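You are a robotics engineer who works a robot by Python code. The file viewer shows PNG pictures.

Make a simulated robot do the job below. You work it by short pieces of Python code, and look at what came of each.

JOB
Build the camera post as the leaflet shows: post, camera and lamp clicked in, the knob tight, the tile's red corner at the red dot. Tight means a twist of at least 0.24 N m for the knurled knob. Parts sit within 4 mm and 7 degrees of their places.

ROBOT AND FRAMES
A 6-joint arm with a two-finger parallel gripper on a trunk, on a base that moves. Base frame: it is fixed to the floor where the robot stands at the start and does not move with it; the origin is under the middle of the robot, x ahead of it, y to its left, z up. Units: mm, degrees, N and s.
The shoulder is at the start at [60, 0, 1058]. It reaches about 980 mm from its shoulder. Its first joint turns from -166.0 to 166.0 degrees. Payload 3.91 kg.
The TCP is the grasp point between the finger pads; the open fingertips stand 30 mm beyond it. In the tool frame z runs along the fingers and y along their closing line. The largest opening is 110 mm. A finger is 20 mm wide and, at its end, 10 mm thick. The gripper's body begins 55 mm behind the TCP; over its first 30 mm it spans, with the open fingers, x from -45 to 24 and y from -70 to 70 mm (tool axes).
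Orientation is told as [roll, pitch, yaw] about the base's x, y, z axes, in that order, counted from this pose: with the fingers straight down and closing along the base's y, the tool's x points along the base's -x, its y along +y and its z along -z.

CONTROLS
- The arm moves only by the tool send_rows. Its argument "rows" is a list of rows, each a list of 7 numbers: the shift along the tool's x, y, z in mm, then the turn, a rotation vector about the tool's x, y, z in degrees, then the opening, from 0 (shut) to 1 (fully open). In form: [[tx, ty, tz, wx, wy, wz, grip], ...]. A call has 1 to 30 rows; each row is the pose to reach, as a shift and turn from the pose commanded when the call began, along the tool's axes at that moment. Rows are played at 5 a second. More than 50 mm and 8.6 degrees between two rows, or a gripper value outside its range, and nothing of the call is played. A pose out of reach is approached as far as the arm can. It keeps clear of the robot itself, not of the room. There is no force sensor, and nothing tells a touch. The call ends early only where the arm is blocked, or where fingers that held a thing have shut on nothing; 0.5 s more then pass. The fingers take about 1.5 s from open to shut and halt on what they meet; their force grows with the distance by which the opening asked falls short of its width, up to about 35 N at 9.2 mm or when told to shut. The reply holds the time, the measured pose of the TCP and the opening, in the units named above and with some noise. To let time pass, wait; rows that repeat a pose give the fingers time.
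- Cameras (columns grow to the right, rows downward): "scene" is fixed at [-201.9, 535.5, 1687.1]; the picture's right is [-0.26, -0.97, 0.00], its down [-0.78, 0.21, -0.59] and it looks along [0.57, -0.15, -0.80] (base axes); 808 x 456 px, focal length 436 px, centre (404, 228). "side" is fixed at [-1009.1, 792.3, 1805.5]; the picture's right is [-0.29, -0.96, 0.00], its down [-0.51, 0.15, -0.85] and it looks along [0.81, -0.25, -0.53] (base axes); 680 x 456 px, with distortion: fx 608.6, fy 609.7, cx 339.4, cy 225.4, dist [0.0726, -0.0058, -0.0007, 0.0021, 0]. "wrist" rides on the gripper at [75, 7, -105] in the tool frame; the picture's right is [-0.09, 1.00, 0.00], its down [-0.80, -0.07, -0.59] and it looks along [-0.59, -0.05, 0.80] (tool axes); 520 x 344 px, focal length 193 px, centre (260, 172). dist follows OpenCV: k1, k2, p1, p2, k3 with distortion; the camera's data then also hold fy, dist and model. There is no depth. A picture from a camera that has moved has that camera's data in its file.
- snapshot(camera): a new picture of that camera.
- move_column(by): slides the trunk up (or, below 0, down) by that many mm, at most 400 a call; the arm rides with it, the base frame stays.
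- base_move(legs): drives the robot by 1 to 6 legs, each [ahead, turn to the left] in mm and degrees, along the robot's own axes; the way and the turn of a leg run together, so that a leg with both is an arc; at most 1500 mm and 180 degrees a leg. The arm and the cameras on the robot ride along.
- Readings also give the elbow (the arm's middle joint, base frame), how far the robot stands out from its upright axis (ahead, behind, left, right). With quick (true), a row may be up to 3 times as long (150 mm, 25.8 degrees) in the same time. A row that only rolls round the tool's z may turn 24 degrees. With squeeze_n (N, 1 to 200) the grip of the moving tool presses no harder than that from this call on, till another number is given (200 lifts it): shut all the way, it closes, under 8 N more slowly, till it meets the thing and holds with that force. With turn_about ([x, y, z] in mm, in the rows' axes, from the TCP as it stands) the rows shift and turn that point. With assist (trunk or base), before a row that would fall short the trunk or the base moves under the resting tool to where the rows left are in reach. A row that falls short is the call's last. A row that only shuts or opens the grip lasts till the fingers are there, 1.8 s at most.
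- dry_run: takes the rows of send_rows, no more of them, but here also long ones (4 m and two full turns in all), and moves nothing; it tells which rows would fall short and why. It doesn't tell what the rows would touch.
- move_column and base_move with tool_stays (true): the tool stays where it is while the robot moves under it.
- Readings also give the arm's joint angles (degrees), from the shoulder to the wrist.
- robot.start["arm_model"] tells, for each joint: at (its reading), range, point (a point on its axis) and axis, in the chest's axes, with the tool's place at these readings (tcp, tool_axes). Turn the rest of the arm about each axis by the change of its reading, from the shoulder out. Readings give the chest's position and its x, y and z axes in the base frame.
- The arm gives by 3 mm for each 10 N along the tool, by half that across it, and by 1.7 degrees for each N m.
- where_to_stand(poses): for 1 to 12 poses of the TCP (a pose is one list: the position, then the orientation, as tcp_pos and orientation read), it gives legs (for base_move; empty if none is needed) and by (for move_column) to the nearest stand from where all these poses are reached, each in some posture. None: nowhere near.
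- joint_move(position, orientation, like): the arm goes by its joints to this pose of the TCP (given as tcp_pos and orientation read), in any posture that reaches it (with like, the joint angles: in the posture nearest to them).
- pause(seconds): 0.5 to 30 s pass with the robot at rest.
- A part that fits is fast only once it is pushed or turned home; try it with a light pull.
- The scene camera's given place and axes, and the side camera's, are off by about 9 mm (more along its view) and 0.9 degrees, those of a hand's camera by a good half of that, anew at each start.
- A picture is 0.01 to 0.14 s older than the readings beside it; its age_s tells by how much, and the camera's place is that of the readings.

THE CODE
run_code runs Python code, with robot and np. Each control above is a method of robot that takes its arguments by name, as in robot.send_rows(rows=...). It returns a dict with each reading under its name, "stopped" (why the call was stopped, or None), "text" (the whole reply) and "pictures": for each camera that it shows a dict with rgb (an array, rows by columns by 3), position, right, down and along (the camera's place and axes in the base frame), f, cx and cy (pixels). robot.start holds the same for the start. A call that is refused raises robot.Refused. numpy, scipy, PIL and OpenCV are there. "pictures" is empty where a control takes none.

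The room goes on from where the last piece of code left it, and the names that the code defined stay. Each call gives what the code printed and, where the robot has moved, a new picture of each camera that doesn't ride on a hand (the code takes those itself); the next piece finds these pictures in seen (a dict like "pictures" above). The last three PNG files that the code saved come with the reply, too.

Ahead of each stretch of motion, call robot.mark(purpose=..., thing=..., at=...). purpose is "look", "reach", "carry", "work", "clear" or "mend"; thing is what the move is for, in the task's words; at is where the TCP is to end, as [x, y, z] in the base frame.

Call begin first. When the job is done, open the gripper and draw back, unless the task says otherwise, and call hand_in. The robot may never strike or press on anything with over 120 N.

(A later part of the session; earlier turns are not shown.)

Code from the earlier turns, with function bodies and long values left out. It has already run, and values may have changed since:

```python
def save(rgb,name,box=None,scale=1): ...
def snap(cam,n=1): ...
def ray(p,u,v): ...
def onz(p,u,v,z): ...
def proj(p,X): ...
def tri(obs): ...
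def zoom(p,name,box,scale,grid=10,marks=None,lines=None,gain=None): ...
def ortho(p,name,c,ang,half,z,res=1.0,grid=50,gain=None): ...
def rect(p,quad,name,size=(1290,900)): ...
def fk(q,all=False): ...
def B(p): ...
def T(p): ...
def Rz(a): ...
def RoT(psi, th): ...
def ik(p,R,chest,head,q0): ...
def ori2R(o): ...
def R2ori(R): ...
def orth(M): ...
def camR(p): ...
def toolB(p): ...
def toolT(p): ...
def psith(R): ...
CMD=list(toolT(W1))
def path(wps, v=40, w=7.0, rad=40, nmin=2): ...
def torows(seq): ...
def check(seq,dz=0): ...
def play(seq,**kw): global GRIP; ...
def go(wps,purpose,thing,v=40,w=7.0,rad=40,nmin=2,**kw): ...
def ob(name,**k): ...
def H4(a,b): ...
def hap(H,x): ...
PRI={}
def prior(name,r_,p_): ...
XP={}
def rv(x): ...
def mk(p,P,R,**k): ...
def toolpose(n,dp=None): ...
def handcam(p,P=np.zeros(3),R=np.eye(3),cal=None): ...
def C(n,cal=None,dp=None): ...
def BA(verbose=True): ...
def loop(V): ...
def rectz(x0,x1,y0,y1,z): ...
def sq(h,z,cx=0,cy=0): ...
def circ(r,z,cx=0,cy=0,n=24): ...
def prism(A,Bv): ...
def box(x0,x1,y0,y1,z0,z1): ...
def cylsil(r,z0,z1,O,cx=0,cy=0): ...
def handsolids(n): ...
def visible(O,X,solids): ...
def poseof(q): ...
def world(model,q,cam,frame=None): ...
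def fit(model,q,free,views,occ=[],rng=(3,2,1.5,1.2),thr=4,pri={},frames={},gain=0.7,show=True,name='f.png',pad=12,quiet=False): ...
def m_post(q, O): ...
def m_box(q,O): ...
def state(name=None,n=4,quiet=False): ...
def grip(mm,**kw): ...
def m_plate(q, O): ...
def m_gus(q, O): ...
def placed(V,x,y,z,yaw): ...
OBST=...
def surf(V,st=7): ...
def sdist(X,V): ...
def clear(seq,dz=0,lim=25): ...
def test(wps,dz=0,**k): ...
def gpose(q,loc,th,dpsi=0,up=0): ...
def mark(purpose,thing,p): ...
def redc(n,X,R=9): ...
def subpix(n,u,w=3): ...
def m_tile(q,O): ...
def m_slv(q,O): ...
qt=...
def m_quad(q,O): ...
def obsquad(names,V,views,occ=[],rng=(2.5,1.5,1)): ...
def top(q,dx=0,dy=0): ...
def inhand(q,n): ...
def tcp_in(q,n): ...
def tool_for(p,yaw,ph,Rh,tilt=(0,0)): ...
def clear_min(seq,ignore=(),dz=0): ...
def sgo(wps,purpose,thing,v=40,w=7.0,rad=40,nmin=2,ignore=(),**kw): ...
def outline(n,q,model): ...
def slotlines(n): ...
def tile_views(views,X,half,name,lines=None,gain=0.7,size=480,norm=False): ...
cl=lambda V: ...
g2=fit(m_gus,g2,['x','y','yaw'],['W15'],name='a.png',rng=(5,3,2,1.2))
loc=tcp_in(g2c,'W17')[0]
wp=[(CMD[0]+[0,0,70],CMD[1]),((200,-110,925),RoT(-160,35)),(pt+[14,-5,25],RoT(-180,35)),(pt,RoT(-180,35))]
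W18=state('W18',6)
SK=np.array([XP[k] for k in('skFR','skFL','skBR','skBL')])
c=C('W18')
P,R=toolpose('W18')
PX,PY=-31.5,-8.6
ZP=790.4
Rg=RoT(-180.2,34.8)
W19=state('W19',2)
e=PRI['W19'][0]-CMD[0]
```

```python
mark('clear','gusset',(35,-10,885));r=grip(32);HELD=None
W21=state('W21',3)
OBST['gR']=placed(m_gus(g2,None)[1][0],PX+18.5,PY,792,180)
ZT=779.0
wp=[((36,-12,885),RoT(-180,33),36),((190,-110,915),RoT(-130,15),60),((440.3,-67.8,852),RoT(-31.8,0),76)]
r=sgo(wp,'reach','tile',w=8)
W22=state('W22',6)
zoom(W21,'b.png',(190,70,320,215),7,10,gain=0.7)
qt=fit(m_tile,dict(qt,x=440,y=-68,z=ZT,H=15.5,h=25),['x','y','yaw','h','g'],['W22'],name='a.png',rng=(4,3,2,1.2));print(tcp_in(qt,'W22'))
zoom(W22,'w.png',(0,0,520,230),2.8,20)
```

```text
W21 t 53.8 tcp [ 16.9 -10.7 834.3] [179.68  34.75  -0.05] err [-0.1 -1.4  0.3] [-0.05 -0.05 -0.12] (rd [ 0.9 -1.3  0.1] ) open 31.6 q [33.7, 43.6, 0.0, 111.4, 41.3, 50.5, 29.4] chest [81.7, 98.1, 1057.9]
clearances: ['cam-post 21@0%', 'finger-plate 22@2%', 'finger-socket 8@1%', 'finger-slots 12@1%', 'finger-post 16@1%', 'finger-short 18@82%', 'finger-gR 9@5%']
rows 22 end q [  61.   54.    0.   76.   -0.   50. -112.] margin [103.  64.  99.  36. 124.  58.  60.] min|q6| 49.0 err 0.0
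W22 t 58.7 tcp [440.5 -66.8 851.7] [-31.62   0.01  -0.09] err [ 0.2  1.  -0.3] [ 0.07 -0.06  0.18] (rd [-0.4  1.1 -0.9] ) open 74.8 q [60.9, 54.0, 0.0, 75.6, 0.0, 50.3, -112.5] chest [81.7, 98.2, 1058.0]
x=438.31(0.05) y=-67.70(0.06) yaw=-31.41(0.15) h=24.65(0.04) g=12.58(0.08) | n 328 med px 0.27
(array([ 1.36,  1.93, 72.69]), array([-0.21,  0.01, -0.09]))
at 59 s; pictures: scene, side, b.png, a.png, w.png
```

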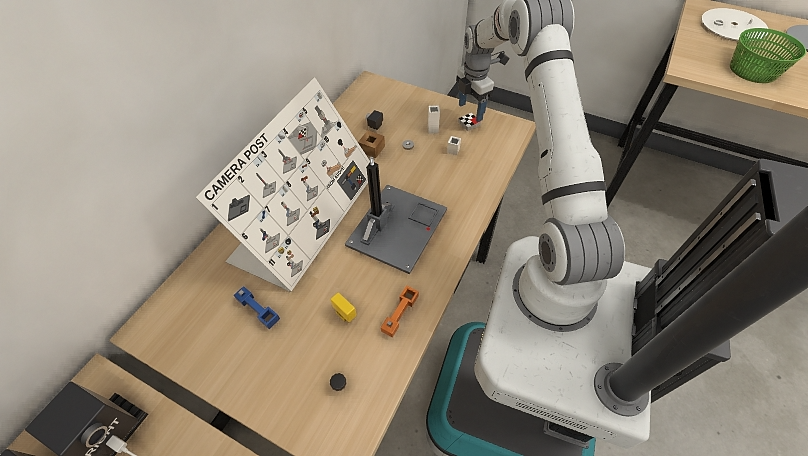

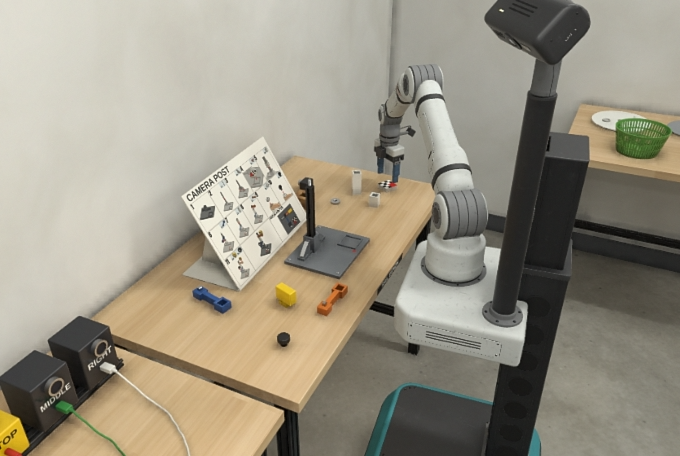

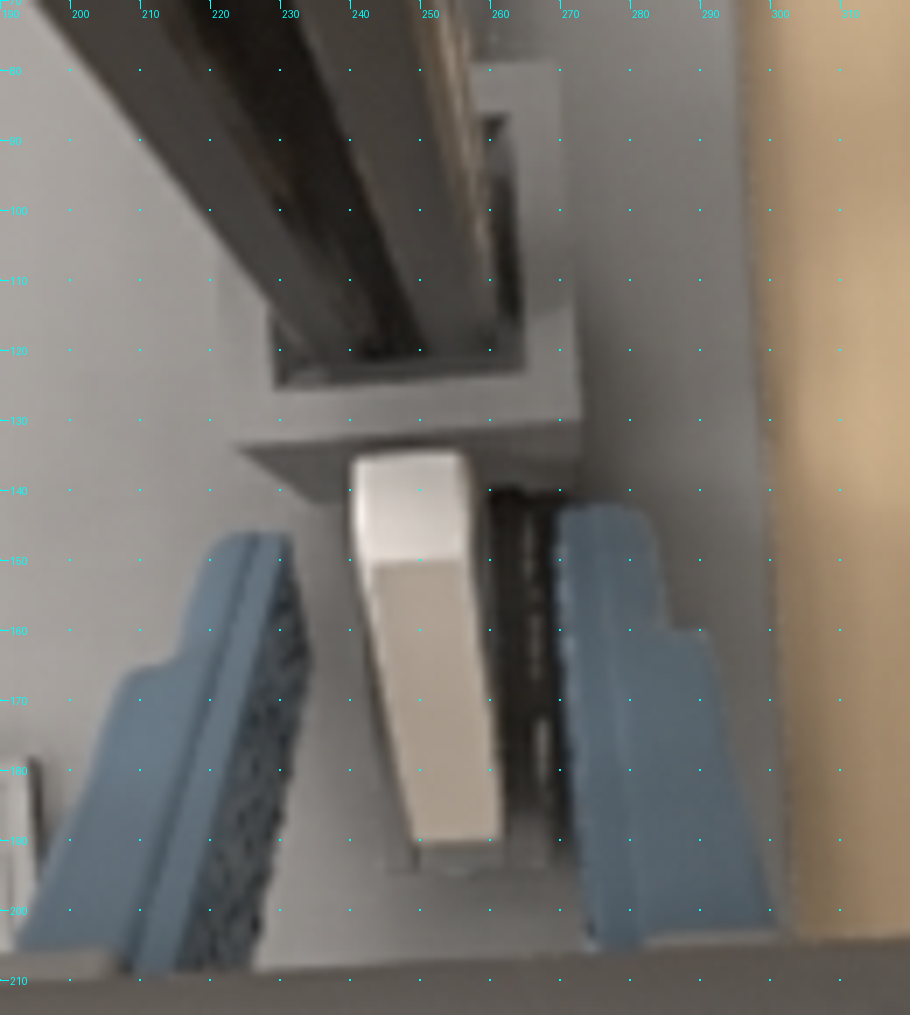

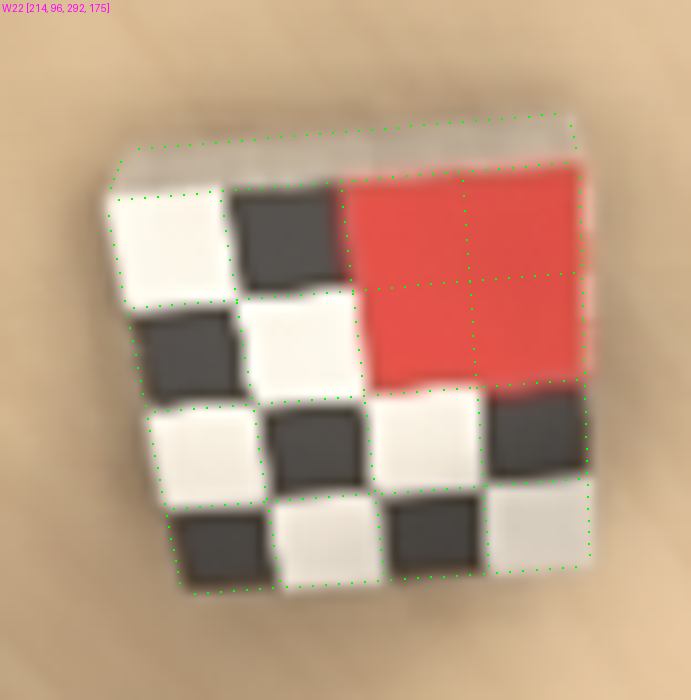

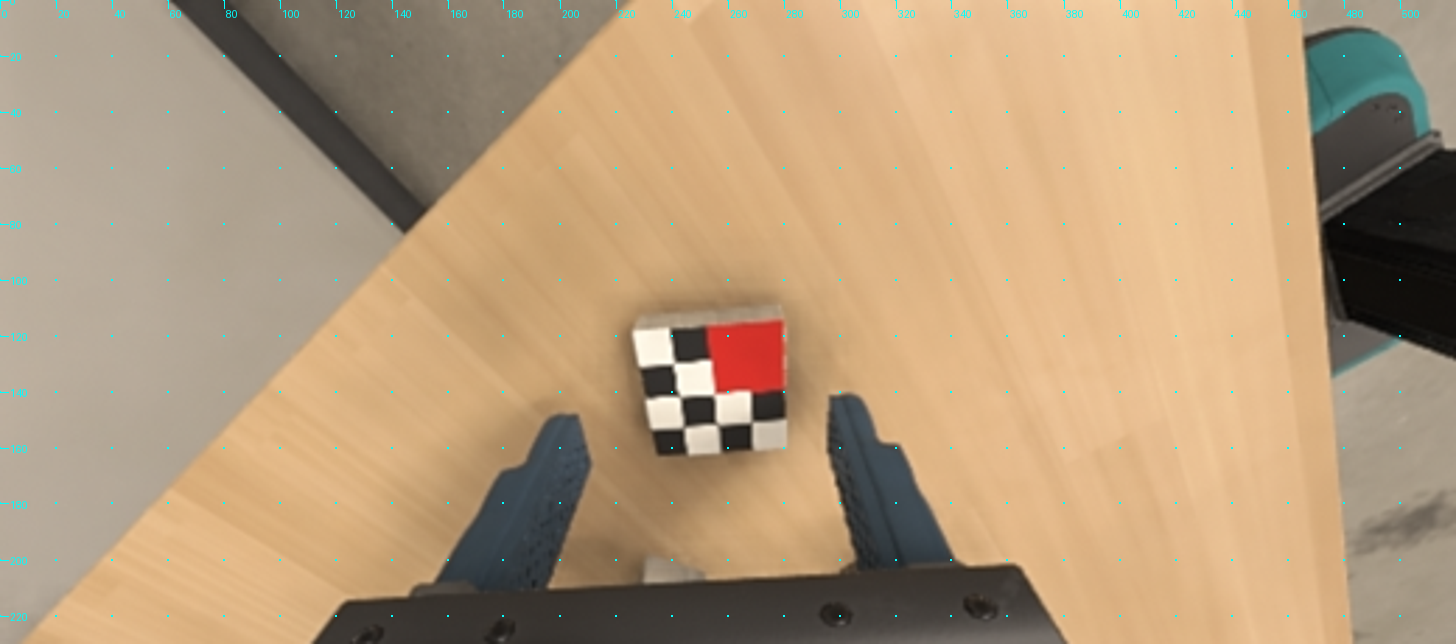

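```python
for i,j in [(-1,0),(-1,1),(0,1),(1,1),(-1,-1),(0,0)]:
    X=placed(np.array([i*12.4,j*12.4,15.5]),qt['x'],qt['y'],ZT,qt['yaw']);u0=proj(C('W22'),X)[0];u=subpix('W22',u0)
    if u and np.linalg.norm(u-u0)<2: ob('tc%d%d'%(i,j),W22=u)
r=sgo([((438.7,-68.1,815.7),RoT(-31.7,0),70)],'reach','tile',v=12)
W23=state('W23',3)
qt2=fit(m_tile,qt,['x','y','yaw'],['W23'],show=False);l_=tcp_in(qt2,'W23');print(l_)
assert np.abs(l_[0][:2]).max()<3
r=grip(0);W24=state('W24',3)
qt2=fit(m_tile,qt2,['x','y','yaw'],['W24'],name='a.png');print(tcp_in(qt2,'W24'))
assert 45<r['opening']<52
del OBST['tile'];ph,Rh=inhand(qt2,'W24');HELD=surf(box(-25,25,-25,25,0,15.5)[1])@Rh.T+ph
KX,KY=PX+80.1,PY-90.3
pt,Rt=tool_for((KX,KY,ZP+16),-90.2,ph,Rh);print(pt,psith(Rt))
wp=[(CMD[0]+[0,-5,75],CMD[1]),((120,-110,895),RoT(-85,0)),(pt+[0,0,25],RoT(-90.2,0)),(pt,RoT(-90.2,0))]
r=sgo(wp,'carry','tile',v=36)
W25=state('W25',6)
zoom(W25,'b.png',(180,90,330,215),8,10,gain=0.7,lines=[proj(C('W25'),cl(sq(30,ZP+5,KX,KY)))],marks=proj(C('W25'),XP['reddot']))
zoom(W25,'c.png',(180,90,330,215),8,10,gain=0.7)
```

```text
clearances: ['finger-table 7@90%', 'finger-tile 9@95%']
rows 5 end q [  61.   57.    0.   76.   -0.   47. -112.] margin [103.  61.  99.  71. 164.  65.  60.] min|q6| 47.0 err 0.0
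W23 t 60.2 tcp [439.2 -69.  815.1] [-31.72   0.12  -0.14] err [ 0.5 -0.9 -0.6] [ 0.06 -0.17 -0.02] (rd [ 0.  -1.1 -1.2] ) open 70.2 q [60.9, 57.0, 0.0, 76.1, 0.0, 46.8, -112.4] chest [81.6, 98.1, 1058.0]
x=439.35(0.04) y=-67.44(0.04) yaw=-31.36(0.13) | n 379 med px 0.29
(array([ 0.67, -1.41, 36.12]), array([-0.35,  0.12, -0.14]))
W24 t 61.5 tcp [439.2 -69.3 814.6] [-31.72   0.12  -0.13] err [ 0.5 -1.2 -1.1] [ 0.05 -0.17 -0.02] (rd [ 0.1 -1.5 -1.7] ) open 48.8 q [60.9, 57.0, 0.0, 76.1, 0.0, 46.7, -112.5] chest [81.6, 98.0, 1058.0]
x=438.26(0.04) y=-68.17(0.05) yaw=-31.76(0.14) | n 361 med px 0.3
(array([ 1.41, -0.43, 35.62]), array([ 0.05,  0.12, -0.13]))
[  48.16089308 -100.31107376  842.01995974] [-90.15   0.12  -0.13]
clearances: ['finger-table 14@0%', 'finger-plate 23@97%', 'held-table 8@3%', 'held-plate 17@100%', 'arm-post 21@100%']
rows 16 end q [ 28.  29.   0. 133.  -0.  18. -21.] margin [103.  62.  99.  14. 164.  64.  59.] min|q6| 18.0 err 0.0
W25 t 65.1 tcp [  49.3 -103.2  840.3] [-90.15  -0.21   0.01] err [ 1.2 -2.9 -1.7] [0.21 0.01 0.05] (rd [ 1.  -2.5 -2.4] ) open 48.8 q [28.8, 29.5, 0.0, 133.5, 0.4, 16.6, -22.1] chest [81.7, 98.1, 1058.0]
at 65 s; pictures: scene, side, a.png, b.png, c.png
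```

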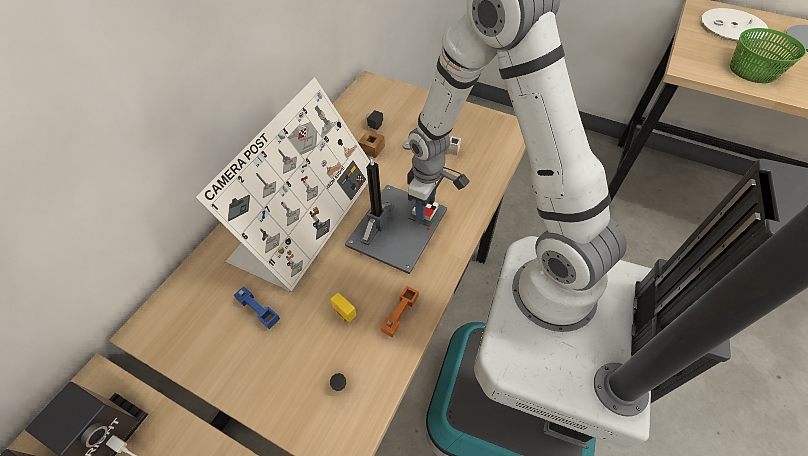

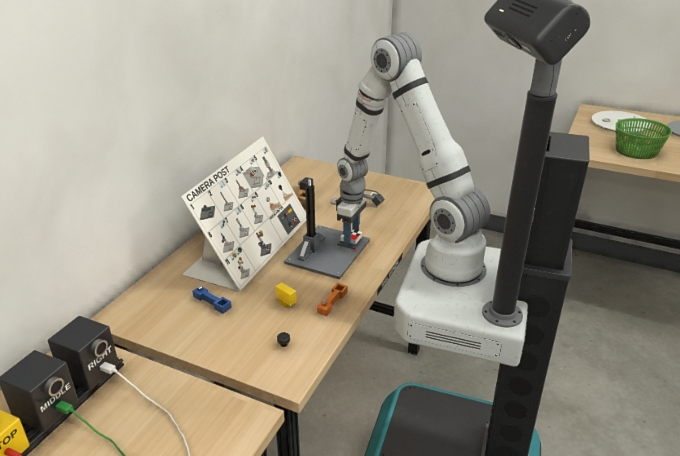

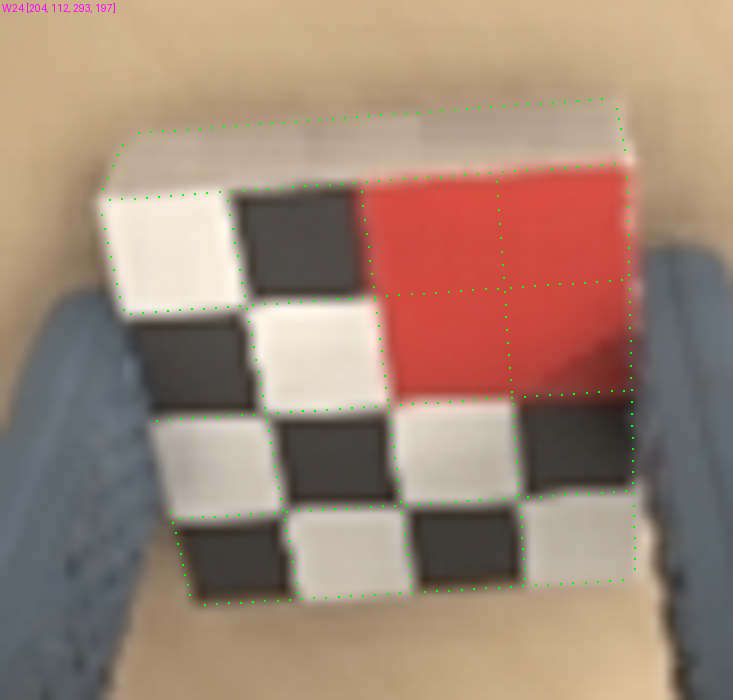

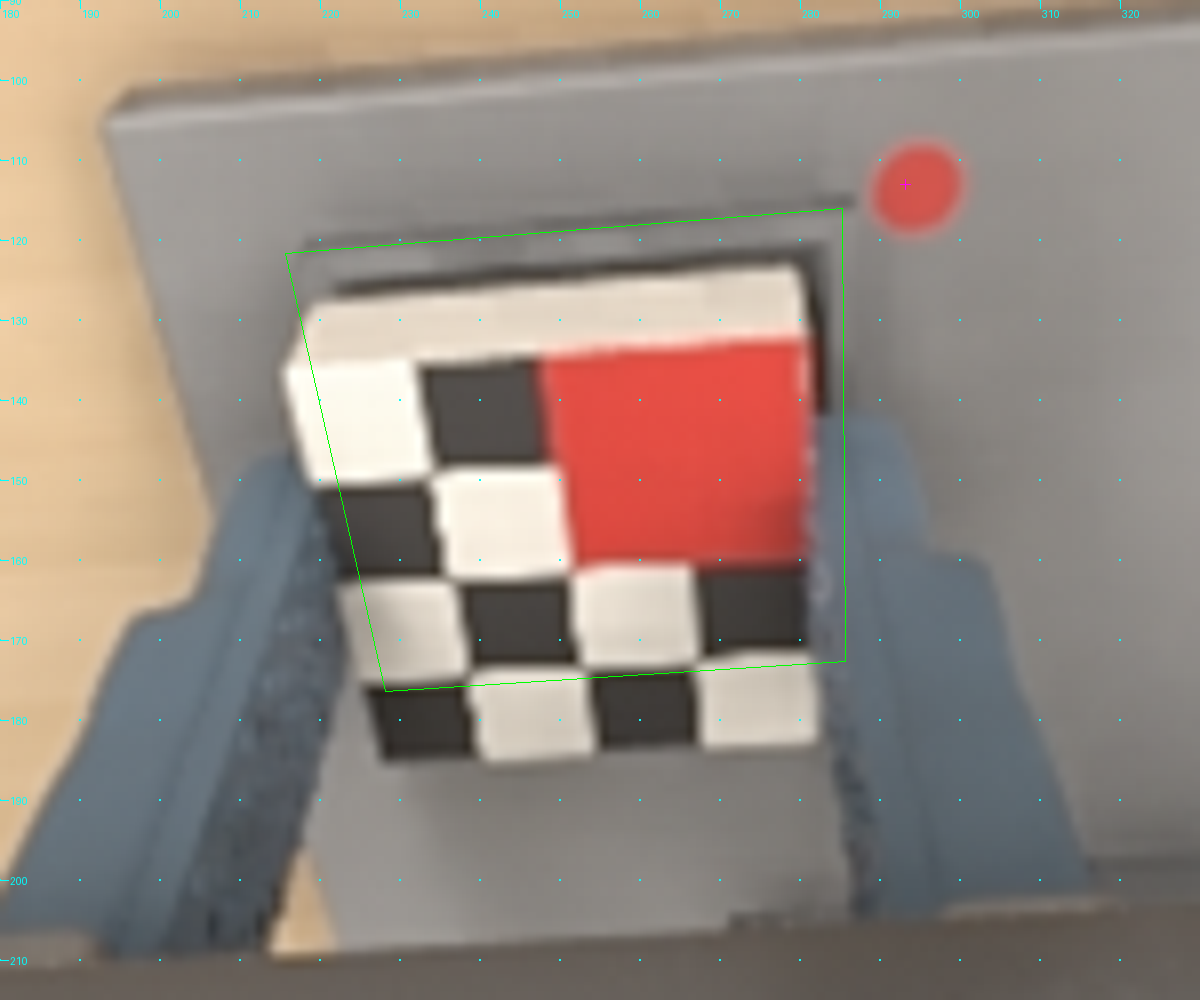

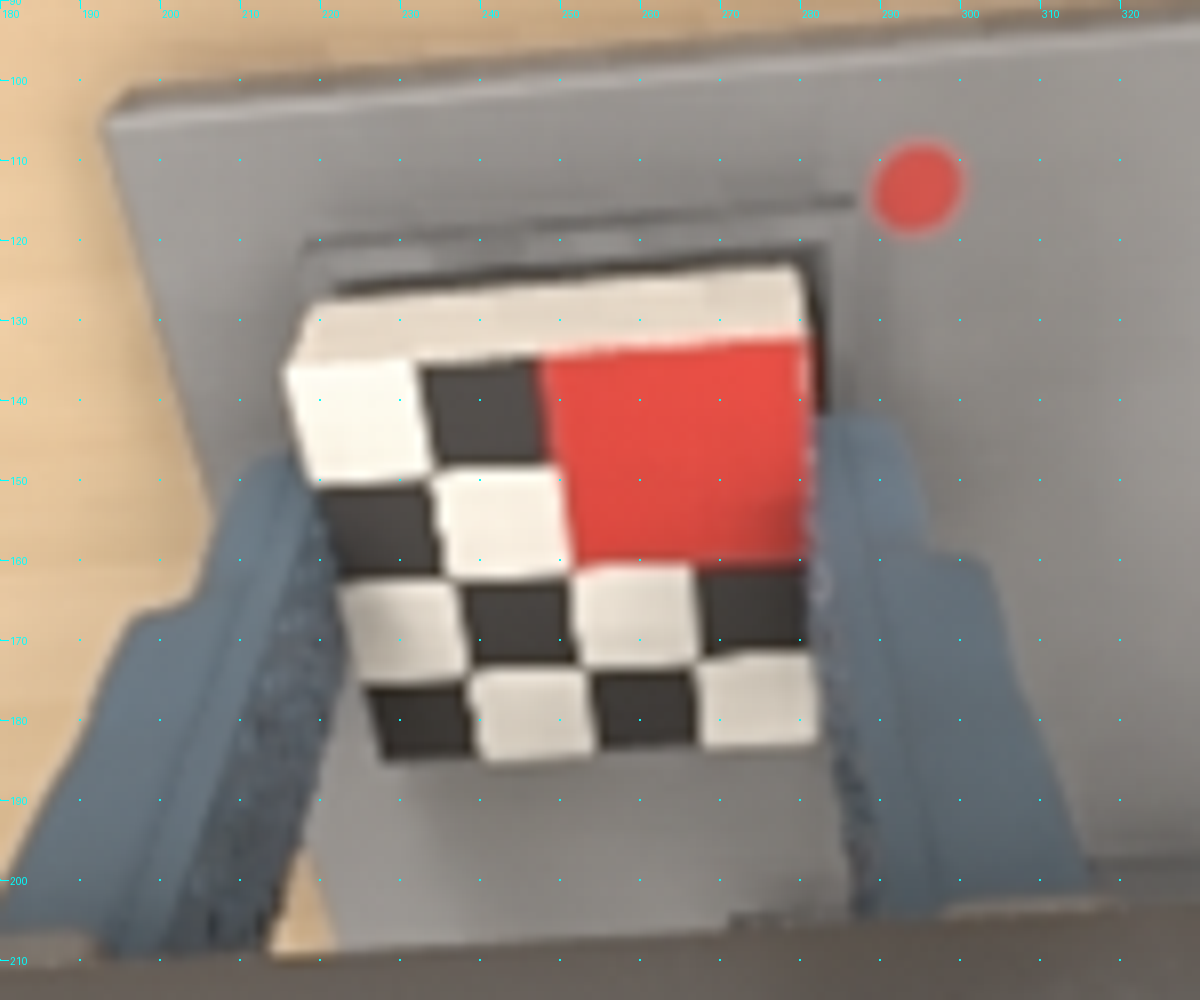

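```python
def tile_off(n):
    P,R=toolpose(n);u=redc(n,XP['reddot'],8);d=onz(C(n),*u,XP['reddot'][2])-XP['reddot']
    o=(np.array([KX,KY,0])+d-(P+R@ph))[:2];print('pocket shift',d.round(2),'tile must move',o.round(2),'bottom z',(P+R@ph)[2].round(1));return o
tile_off('W25')
mark('carry','tile',(47,-99.3,826))
r=go([((47.1,-99.3,835),RoT(-90.2,0))],None,None,v=4)
state('W26',3);o=tile_off('W26')
assert np.abs(o).max()<2.5
p_=CMD[0]+np.r_[0.8*o,0]
r=go([(p_+[0,0,-2.5],CMD[1]),((p_[0],p_[1],826.6),CMD[1])],None,None,v=4,rad=1.5)
W27=state('W27',3);tile_off('W27')
zoom(W27,'c.png',(180,90,330,215),8,10,gain=0.7)
```

```text
pocket shift [-1.36  0.54  0.  ] tile must move [-2.44  3.22] bottom z 804.7
rows 4 end q [ 28.  30.   0. 133.  -0.  17. -21.] margin [136.  88.  99.  14. 164.  98. 151.] min|q6| 17.0 err 0.0
W26 t 66.2 tcp [  46.1 -100.2  834.5] [-90.15  -0.25   0.03] err [-1.  -0.9 -0.5] [0.25 0.03 0.05] (rd [-1.9 -0.9 -0.7] ) open 48.8 q [28.1, 30.4, 0.0, 133.4, 0.3, 15.9, -21.4] chest [81.8, 98.2, 1057.9]
pocket shift [-0.6   0.93  0.  ] tile must move [1.52 0.63] bottom z 798.9
rows 4 end q [ 28.  32.   0. 133.  -0.  16. -21.] margin [136.  86.  99.  14. 164.  98. 151.] min|q6| 16.0 err 0.0
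W27 t 67.3 tcp [  46.9 -100.4  827.4] [-90.18  -0.26   0.04] err [-1.4 -1.6  0.8] [0.26 0.04 0.02] (rd [-1.8 -1.   0.7] ) open 48.8 q [28.2, 31.6, 0.0, 133.1, 0.3, 14.9, -21.6] chest [81.6, 98.0, 1058.0]
pocket shift [-0.89  0.15  0.  ] tile must move [ 0.46 -0.04] bottom z 791.8
at 67 s; pictures: scene, side, c.png
```

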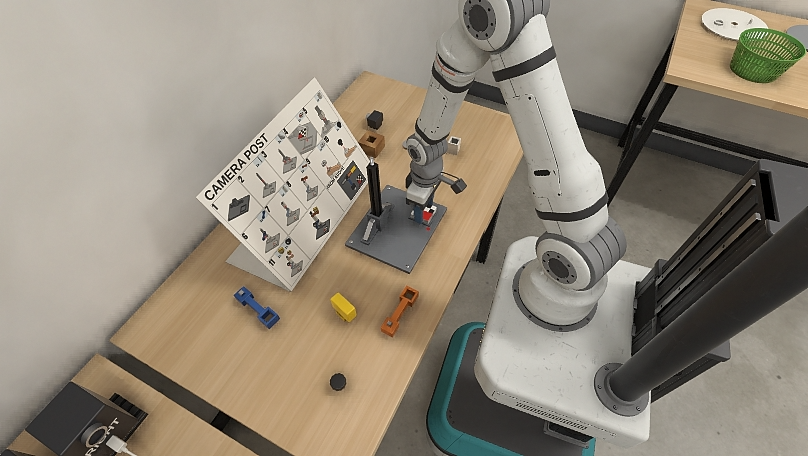

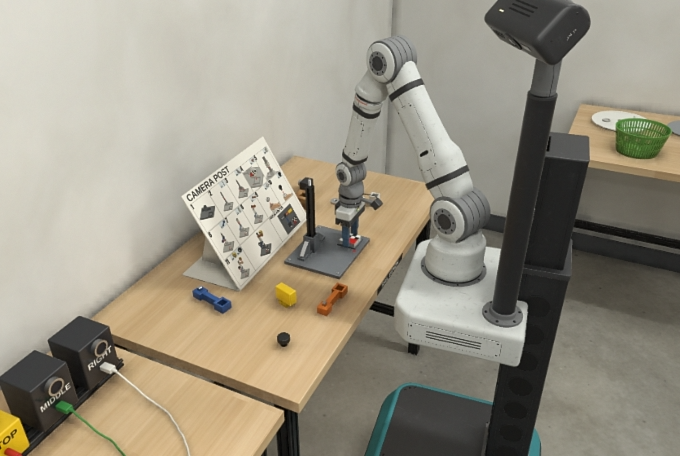

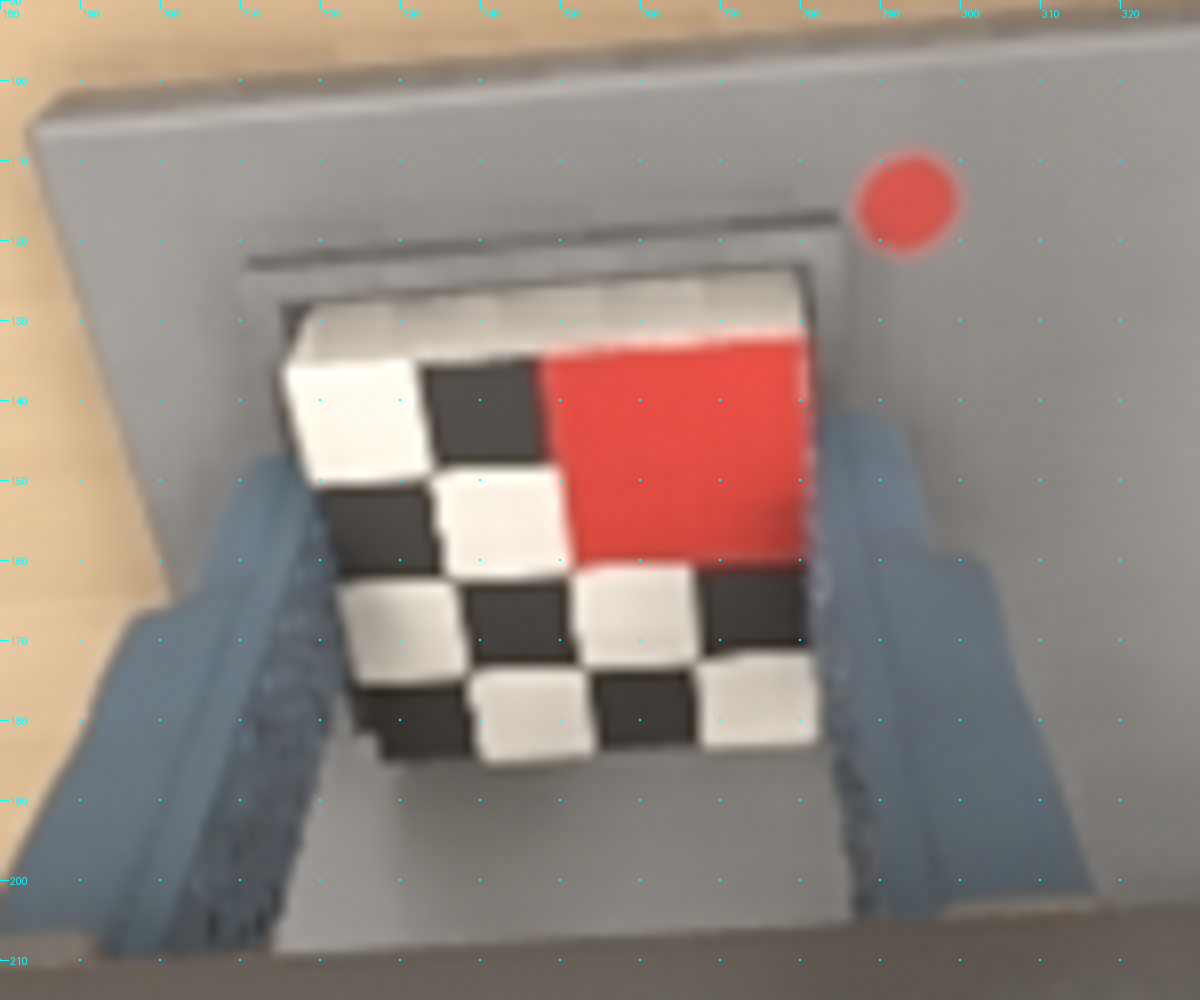

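```python
mark('clear','tile',(60,-100,865));r=grip(66);HELD=None
W28=state('W28',3)
zoom(W28,'c.png',(180,90,330,215),8,10,gain=0.7)
q_=fit(m_tile,dict(qt2,x=KX-1,y=KY,z=791,yaw=-90,rx=0,ry=0),['x','y','z','yaw','rx','ry'],['W28'],show=False)
OBST['tile']=placed(box(-30,30,-30,30,0,16)[1],KX,KY,ZP,0)
qs=dict(x=308.6,y=-71.2,z=ZT,yaw=5.6,h=15,H=40)
# finger tip centre 5 mm past the sleeve's axis, 19 mm above its foot
SL=np.array([5,0,19])-30*RoT(0,50)[:,2];print(SL)
wp=[((55,-100,868),RoT(-85,2),64),((200,-110,900),RoT(-30,25)),gpose(qs,SL+[-10,0,0],50,up=42)+(54,)]
test(wp,w=8)
test(wp+[gpose(qs,SL,50)],w=8)
```

```text
W28 t 68.1 tcp [  47.  -100.3  827.1] [-90.19  -0.24   0.06] err [-1.3 -1.5  0.5] [0.24 0.06 0.01] (rd [-1.7 -0.9  0.4] ) open 65.8 q [28.2, 31.7, 0.0, 133.0, 0.5, 15.0, -21.7] chest [81.6, 98.1, 1057.9]
x=47.35(0.13) y=-99.92(0.19) z=792.54(0.24) yaw=-90.61(0.21) rx=-1.06(0.22) ry=-0.58(0.41) | n 389 med px 0.32
[-17.98133329   0.          38.28362829]
rows 16 end q [  37.   40.    0.  125. -114.   42.  -18.] margin [127.  78.  99.  15.  50.  73. 122.] min|q6| 19.0 err 0.0
clearances: ['finger-plate 15@1%', 'finger-short 13@97%', 'finger-tile 2@0%', 'arm-post 13@12%', 'arm-stud 19@12%']
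rows 17 end q [  39.   47.    0.  122. -118.   44.  -13.] margin [125.  71.  99.  15.  46.  71. 122.] min|q6| 19.0 err 0.0
clearances: ['finger-table 12@97%', 'finger-plate 15@1%', 'finger-short 10@84%', 'finger-tile 2@0%', 'arm-post 14@12%', 'arm-stud 20@12%']
at 68 s; pictures: scene, side, c.png
```

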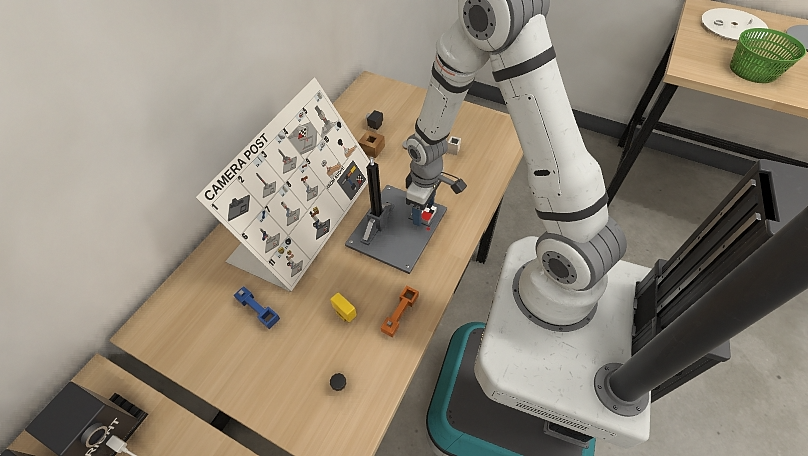

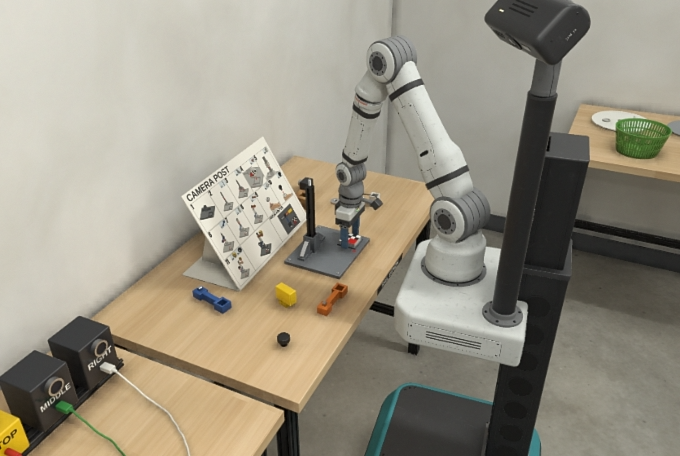

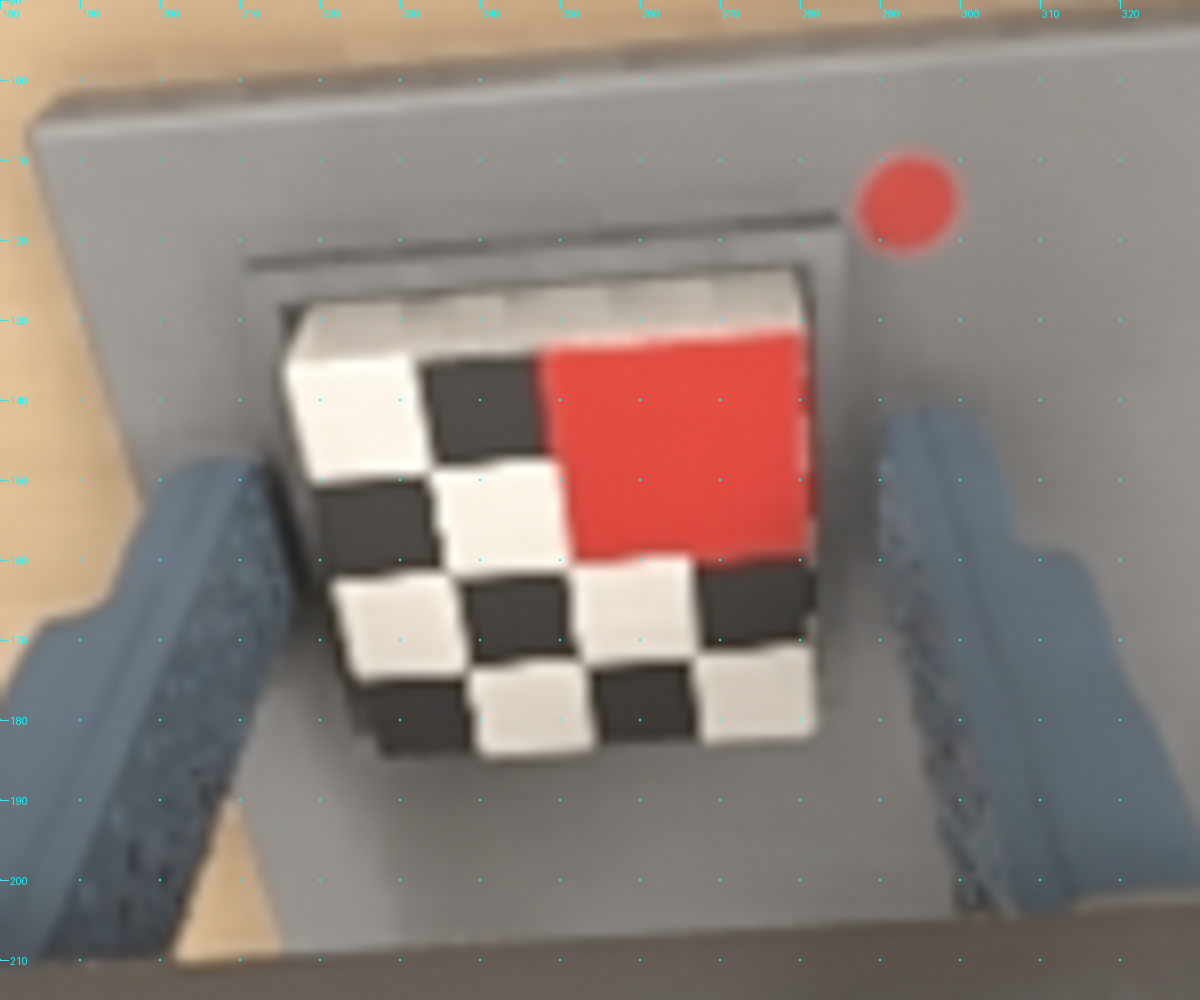

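```python
wp=[((53,-101,868),RoT(-88,0),66),((200,-110,900),RoT(-35,20)),gpose(qs,SL+[-10,0,0],50,up=42)+(54,)]
r=sgo(wp,'reach','short sleeve',w=8)
W29=state('W29',5)
def m_slv(q,O):
    h=q['h'];E,S=box(-h,h,-h,h,0,q['H']);return E,[S]
qs=fit(m_slv,qs,['x','y','yaw','h'],['W29'],name='a.png',rng=(3,2,1.2));print(tcp_in(qs,'W29'))
zoom(W29,'w.png',(0,0,520,230),2.8,20)
```

```text
clearances: ['finger-plate 16@0%', 'finger-short 13@97%', 'finger-tile 2@0%', 'arm-post 19@16%']
rows 16 end q [  37.   40.    0.  125. -114.   42.  -18.] margin [127.  78.  99.  14.  50.  73. 116.] min|q6| 18.0 err 0.0
W29 t 72.0 tcp [280.2 -74.2 860. ] [ 5.53 49.91 -0.12] err [-0.6 -0.3  0.8] [ 0.11  0.1  -0.07] (rd [-1.1  0.5  0. ] ) open 52.7 q [37.3, 40.2, 0.0, 124.7, -113.5, 42.3, -18.0] chest [81.6, 98.1, 1058.0]
x=309.80(0.06) y=-71.59(0.06) yaw=5.63(0.27) h=15.13(0.04) | n 109 med px 0.1
(array([-29.75,   0.32,  81.05]), array([-0.1 , 49.91, -0.12]))
at 72 s; pictures: scene, side, a.png, w.png
```

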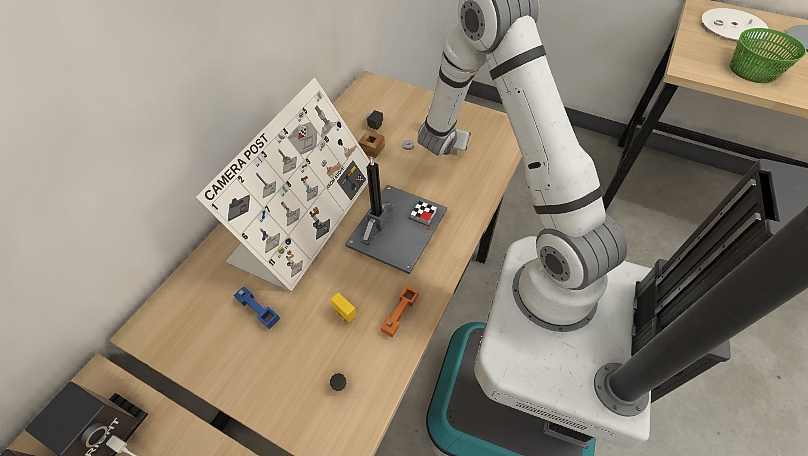

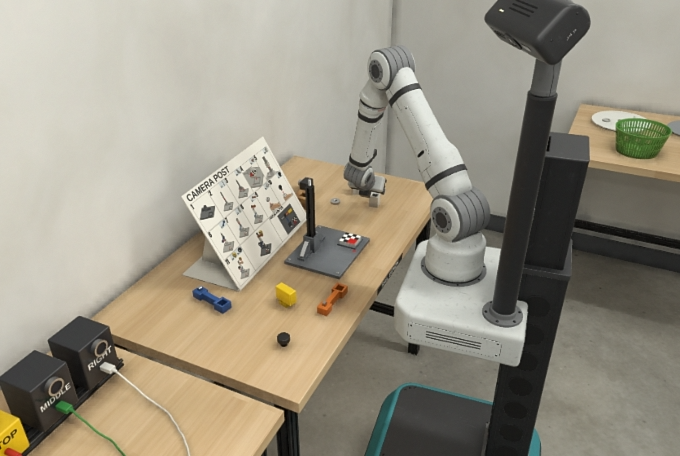

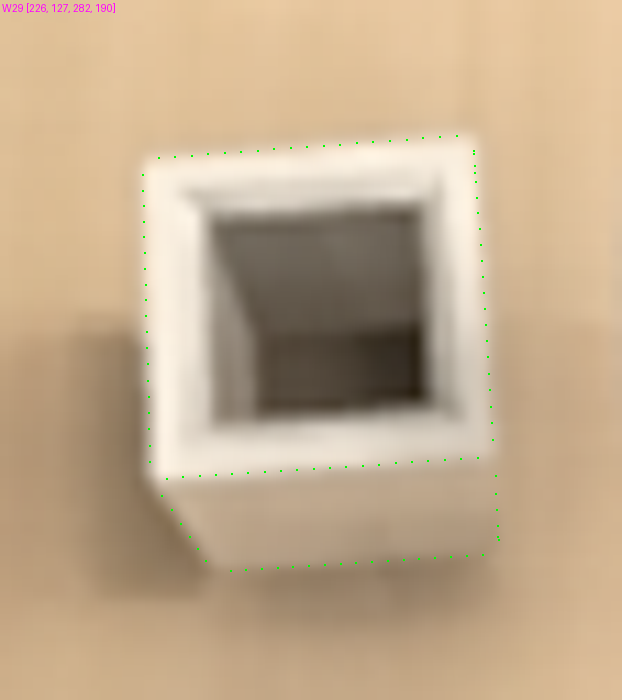

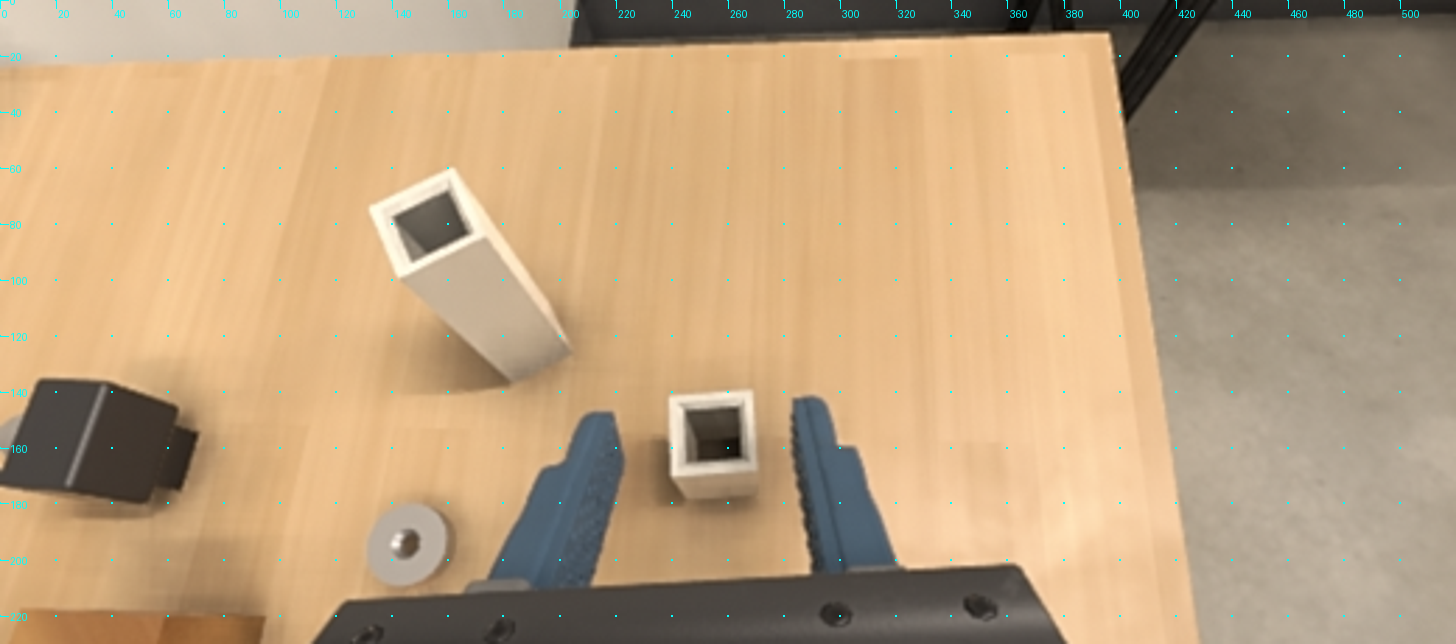

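```python
p_,R_=gpose(qs,SL,50)
r=sgo([(p_+[0.3,0.4,0],R_)],'reach','short sleeve',v=14)
W30=state('W30',3)
q_=fit(m_slv,qs,['x','y','yaw'],['W30'],show=False);l_=tcp_in(q_,'W30');print(l_)
assert np.abs(l_[0]-SL).max()<3
r=grip(0);W31=state('W31',4)
qs2=fit(m_slv,q_,['x','y','yaw'],['W31'],name='a.png',rng=(2,1.2));print(tcp_in(qs2,'W31'))
assert 26<r['opening']<32
del OBST['short'];ph,Rh=inhand(qs2,'W31');HELD=surf(box(-15,15,-15,15,0,40)[1])@Rh.T+ph
pt,Rt=tool_for((PX,PY,1034),-0.1,ph,Rh);print(pt,psith(Rt))
wp=[(CMD[0]+[0,0,110],CMD[1]),((150,-60,1085),Rt),(pt+[0,0,22],Rt),(pt,Rt)]
r=sgo(wp,'carry','short sleeve',v=36)
W32=state('W32',5)
def postlines(n): return [proj(C(n),cl(V)) for V in(sq(7.5,1005.5,PX,PY),circ(3.8,1023,PX,PY))]
zoom(W32,'b.png',(200,110,310,215),9,10,gain=0.7,lines=postlines('W32'))
zoom(W32,'c.png',(200,110,310,215),9,10,gain=0.7)
```

```text
clearances: ['finger-table 12@90%', 'finger-short 11@95%']
rows 5 end q [  39.   47.    0.  122. -119.   44.  -13.] margin [125.  71.  99.  23.  45.  71. 155.] min|q6| 43.0 err 0.0
W30 t 73.4 tcp [291.5 -73.  816.3] [ 5.46 49.79 -0.14] err [-0.7 -0.1 -0.9] [ 0.12  0.22 -0.17] (rd [-0.9  0.6 -1.3] ) open 52.7 q [38.7, 46.9, 0.0, 122.0, -118.7, 43.7, -12.7] chest [81.8, 98.1, 1058.0]
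x=309.00(0.04) y=-70.91(0.03) yaw=5.62(0.16) | n 174 med px 0.1
(array([-17.63,  -0.4 ,  37.34]), array([-0.16, 49.79, -0.14]))
W31 t 74.4 tcp [291.6 -73.7 817.2] [ 5.53 49.79 -0.11] err [-0.6 -0.7 -0. ] [ 0.09  0.22 -0.1 ] (rd [-1.  -0.3 -0.4] ) open 29.3 q [38.7, 46.8, 0.0, 122.0, -118.5, 43.6, -12.9] chest [81.7, 98.1, 1058.0]
x=309.29(0.04) y=-71.58(0.05) yaw=4.92(0.20) | n 158 med px 0.19
(array([-17.82,  -0.55,  38.24]), array([ 0.61, 49.79, -0.11]))
[ -49.31940424   -9.117952   1072.23588729] [ 0.51 49.79 -0.11]
clearances: ['finger-table 19@0%', 'finger-stud 22@98%', 'held-table 8@2%', 'held-stud 11@98%']
rows 17 end q [ -8.  18.   0. 115. -51.  73. -48.] margin [125.  73.  99.  20.  47.  41. 115.] min|q6| 39.0 err 0.0
W32 t 78.3 tcp [ -48.8  -11.3 1073.2] [ 0.63 49.88 -0.32] err [ 0.6 -2.2  1. ] [ 0.21 -0.09  0.12] (rd [-0.3 -1.9  0.4] ) open 29.3 q [-8.0, 17.4, 0.0, 115.5, -51.1, 72.4, -47.8] chest [81.7, 98.1, 1058.0]
at 78 s; pictures: scene, side, a.png, b.png, c.png
```

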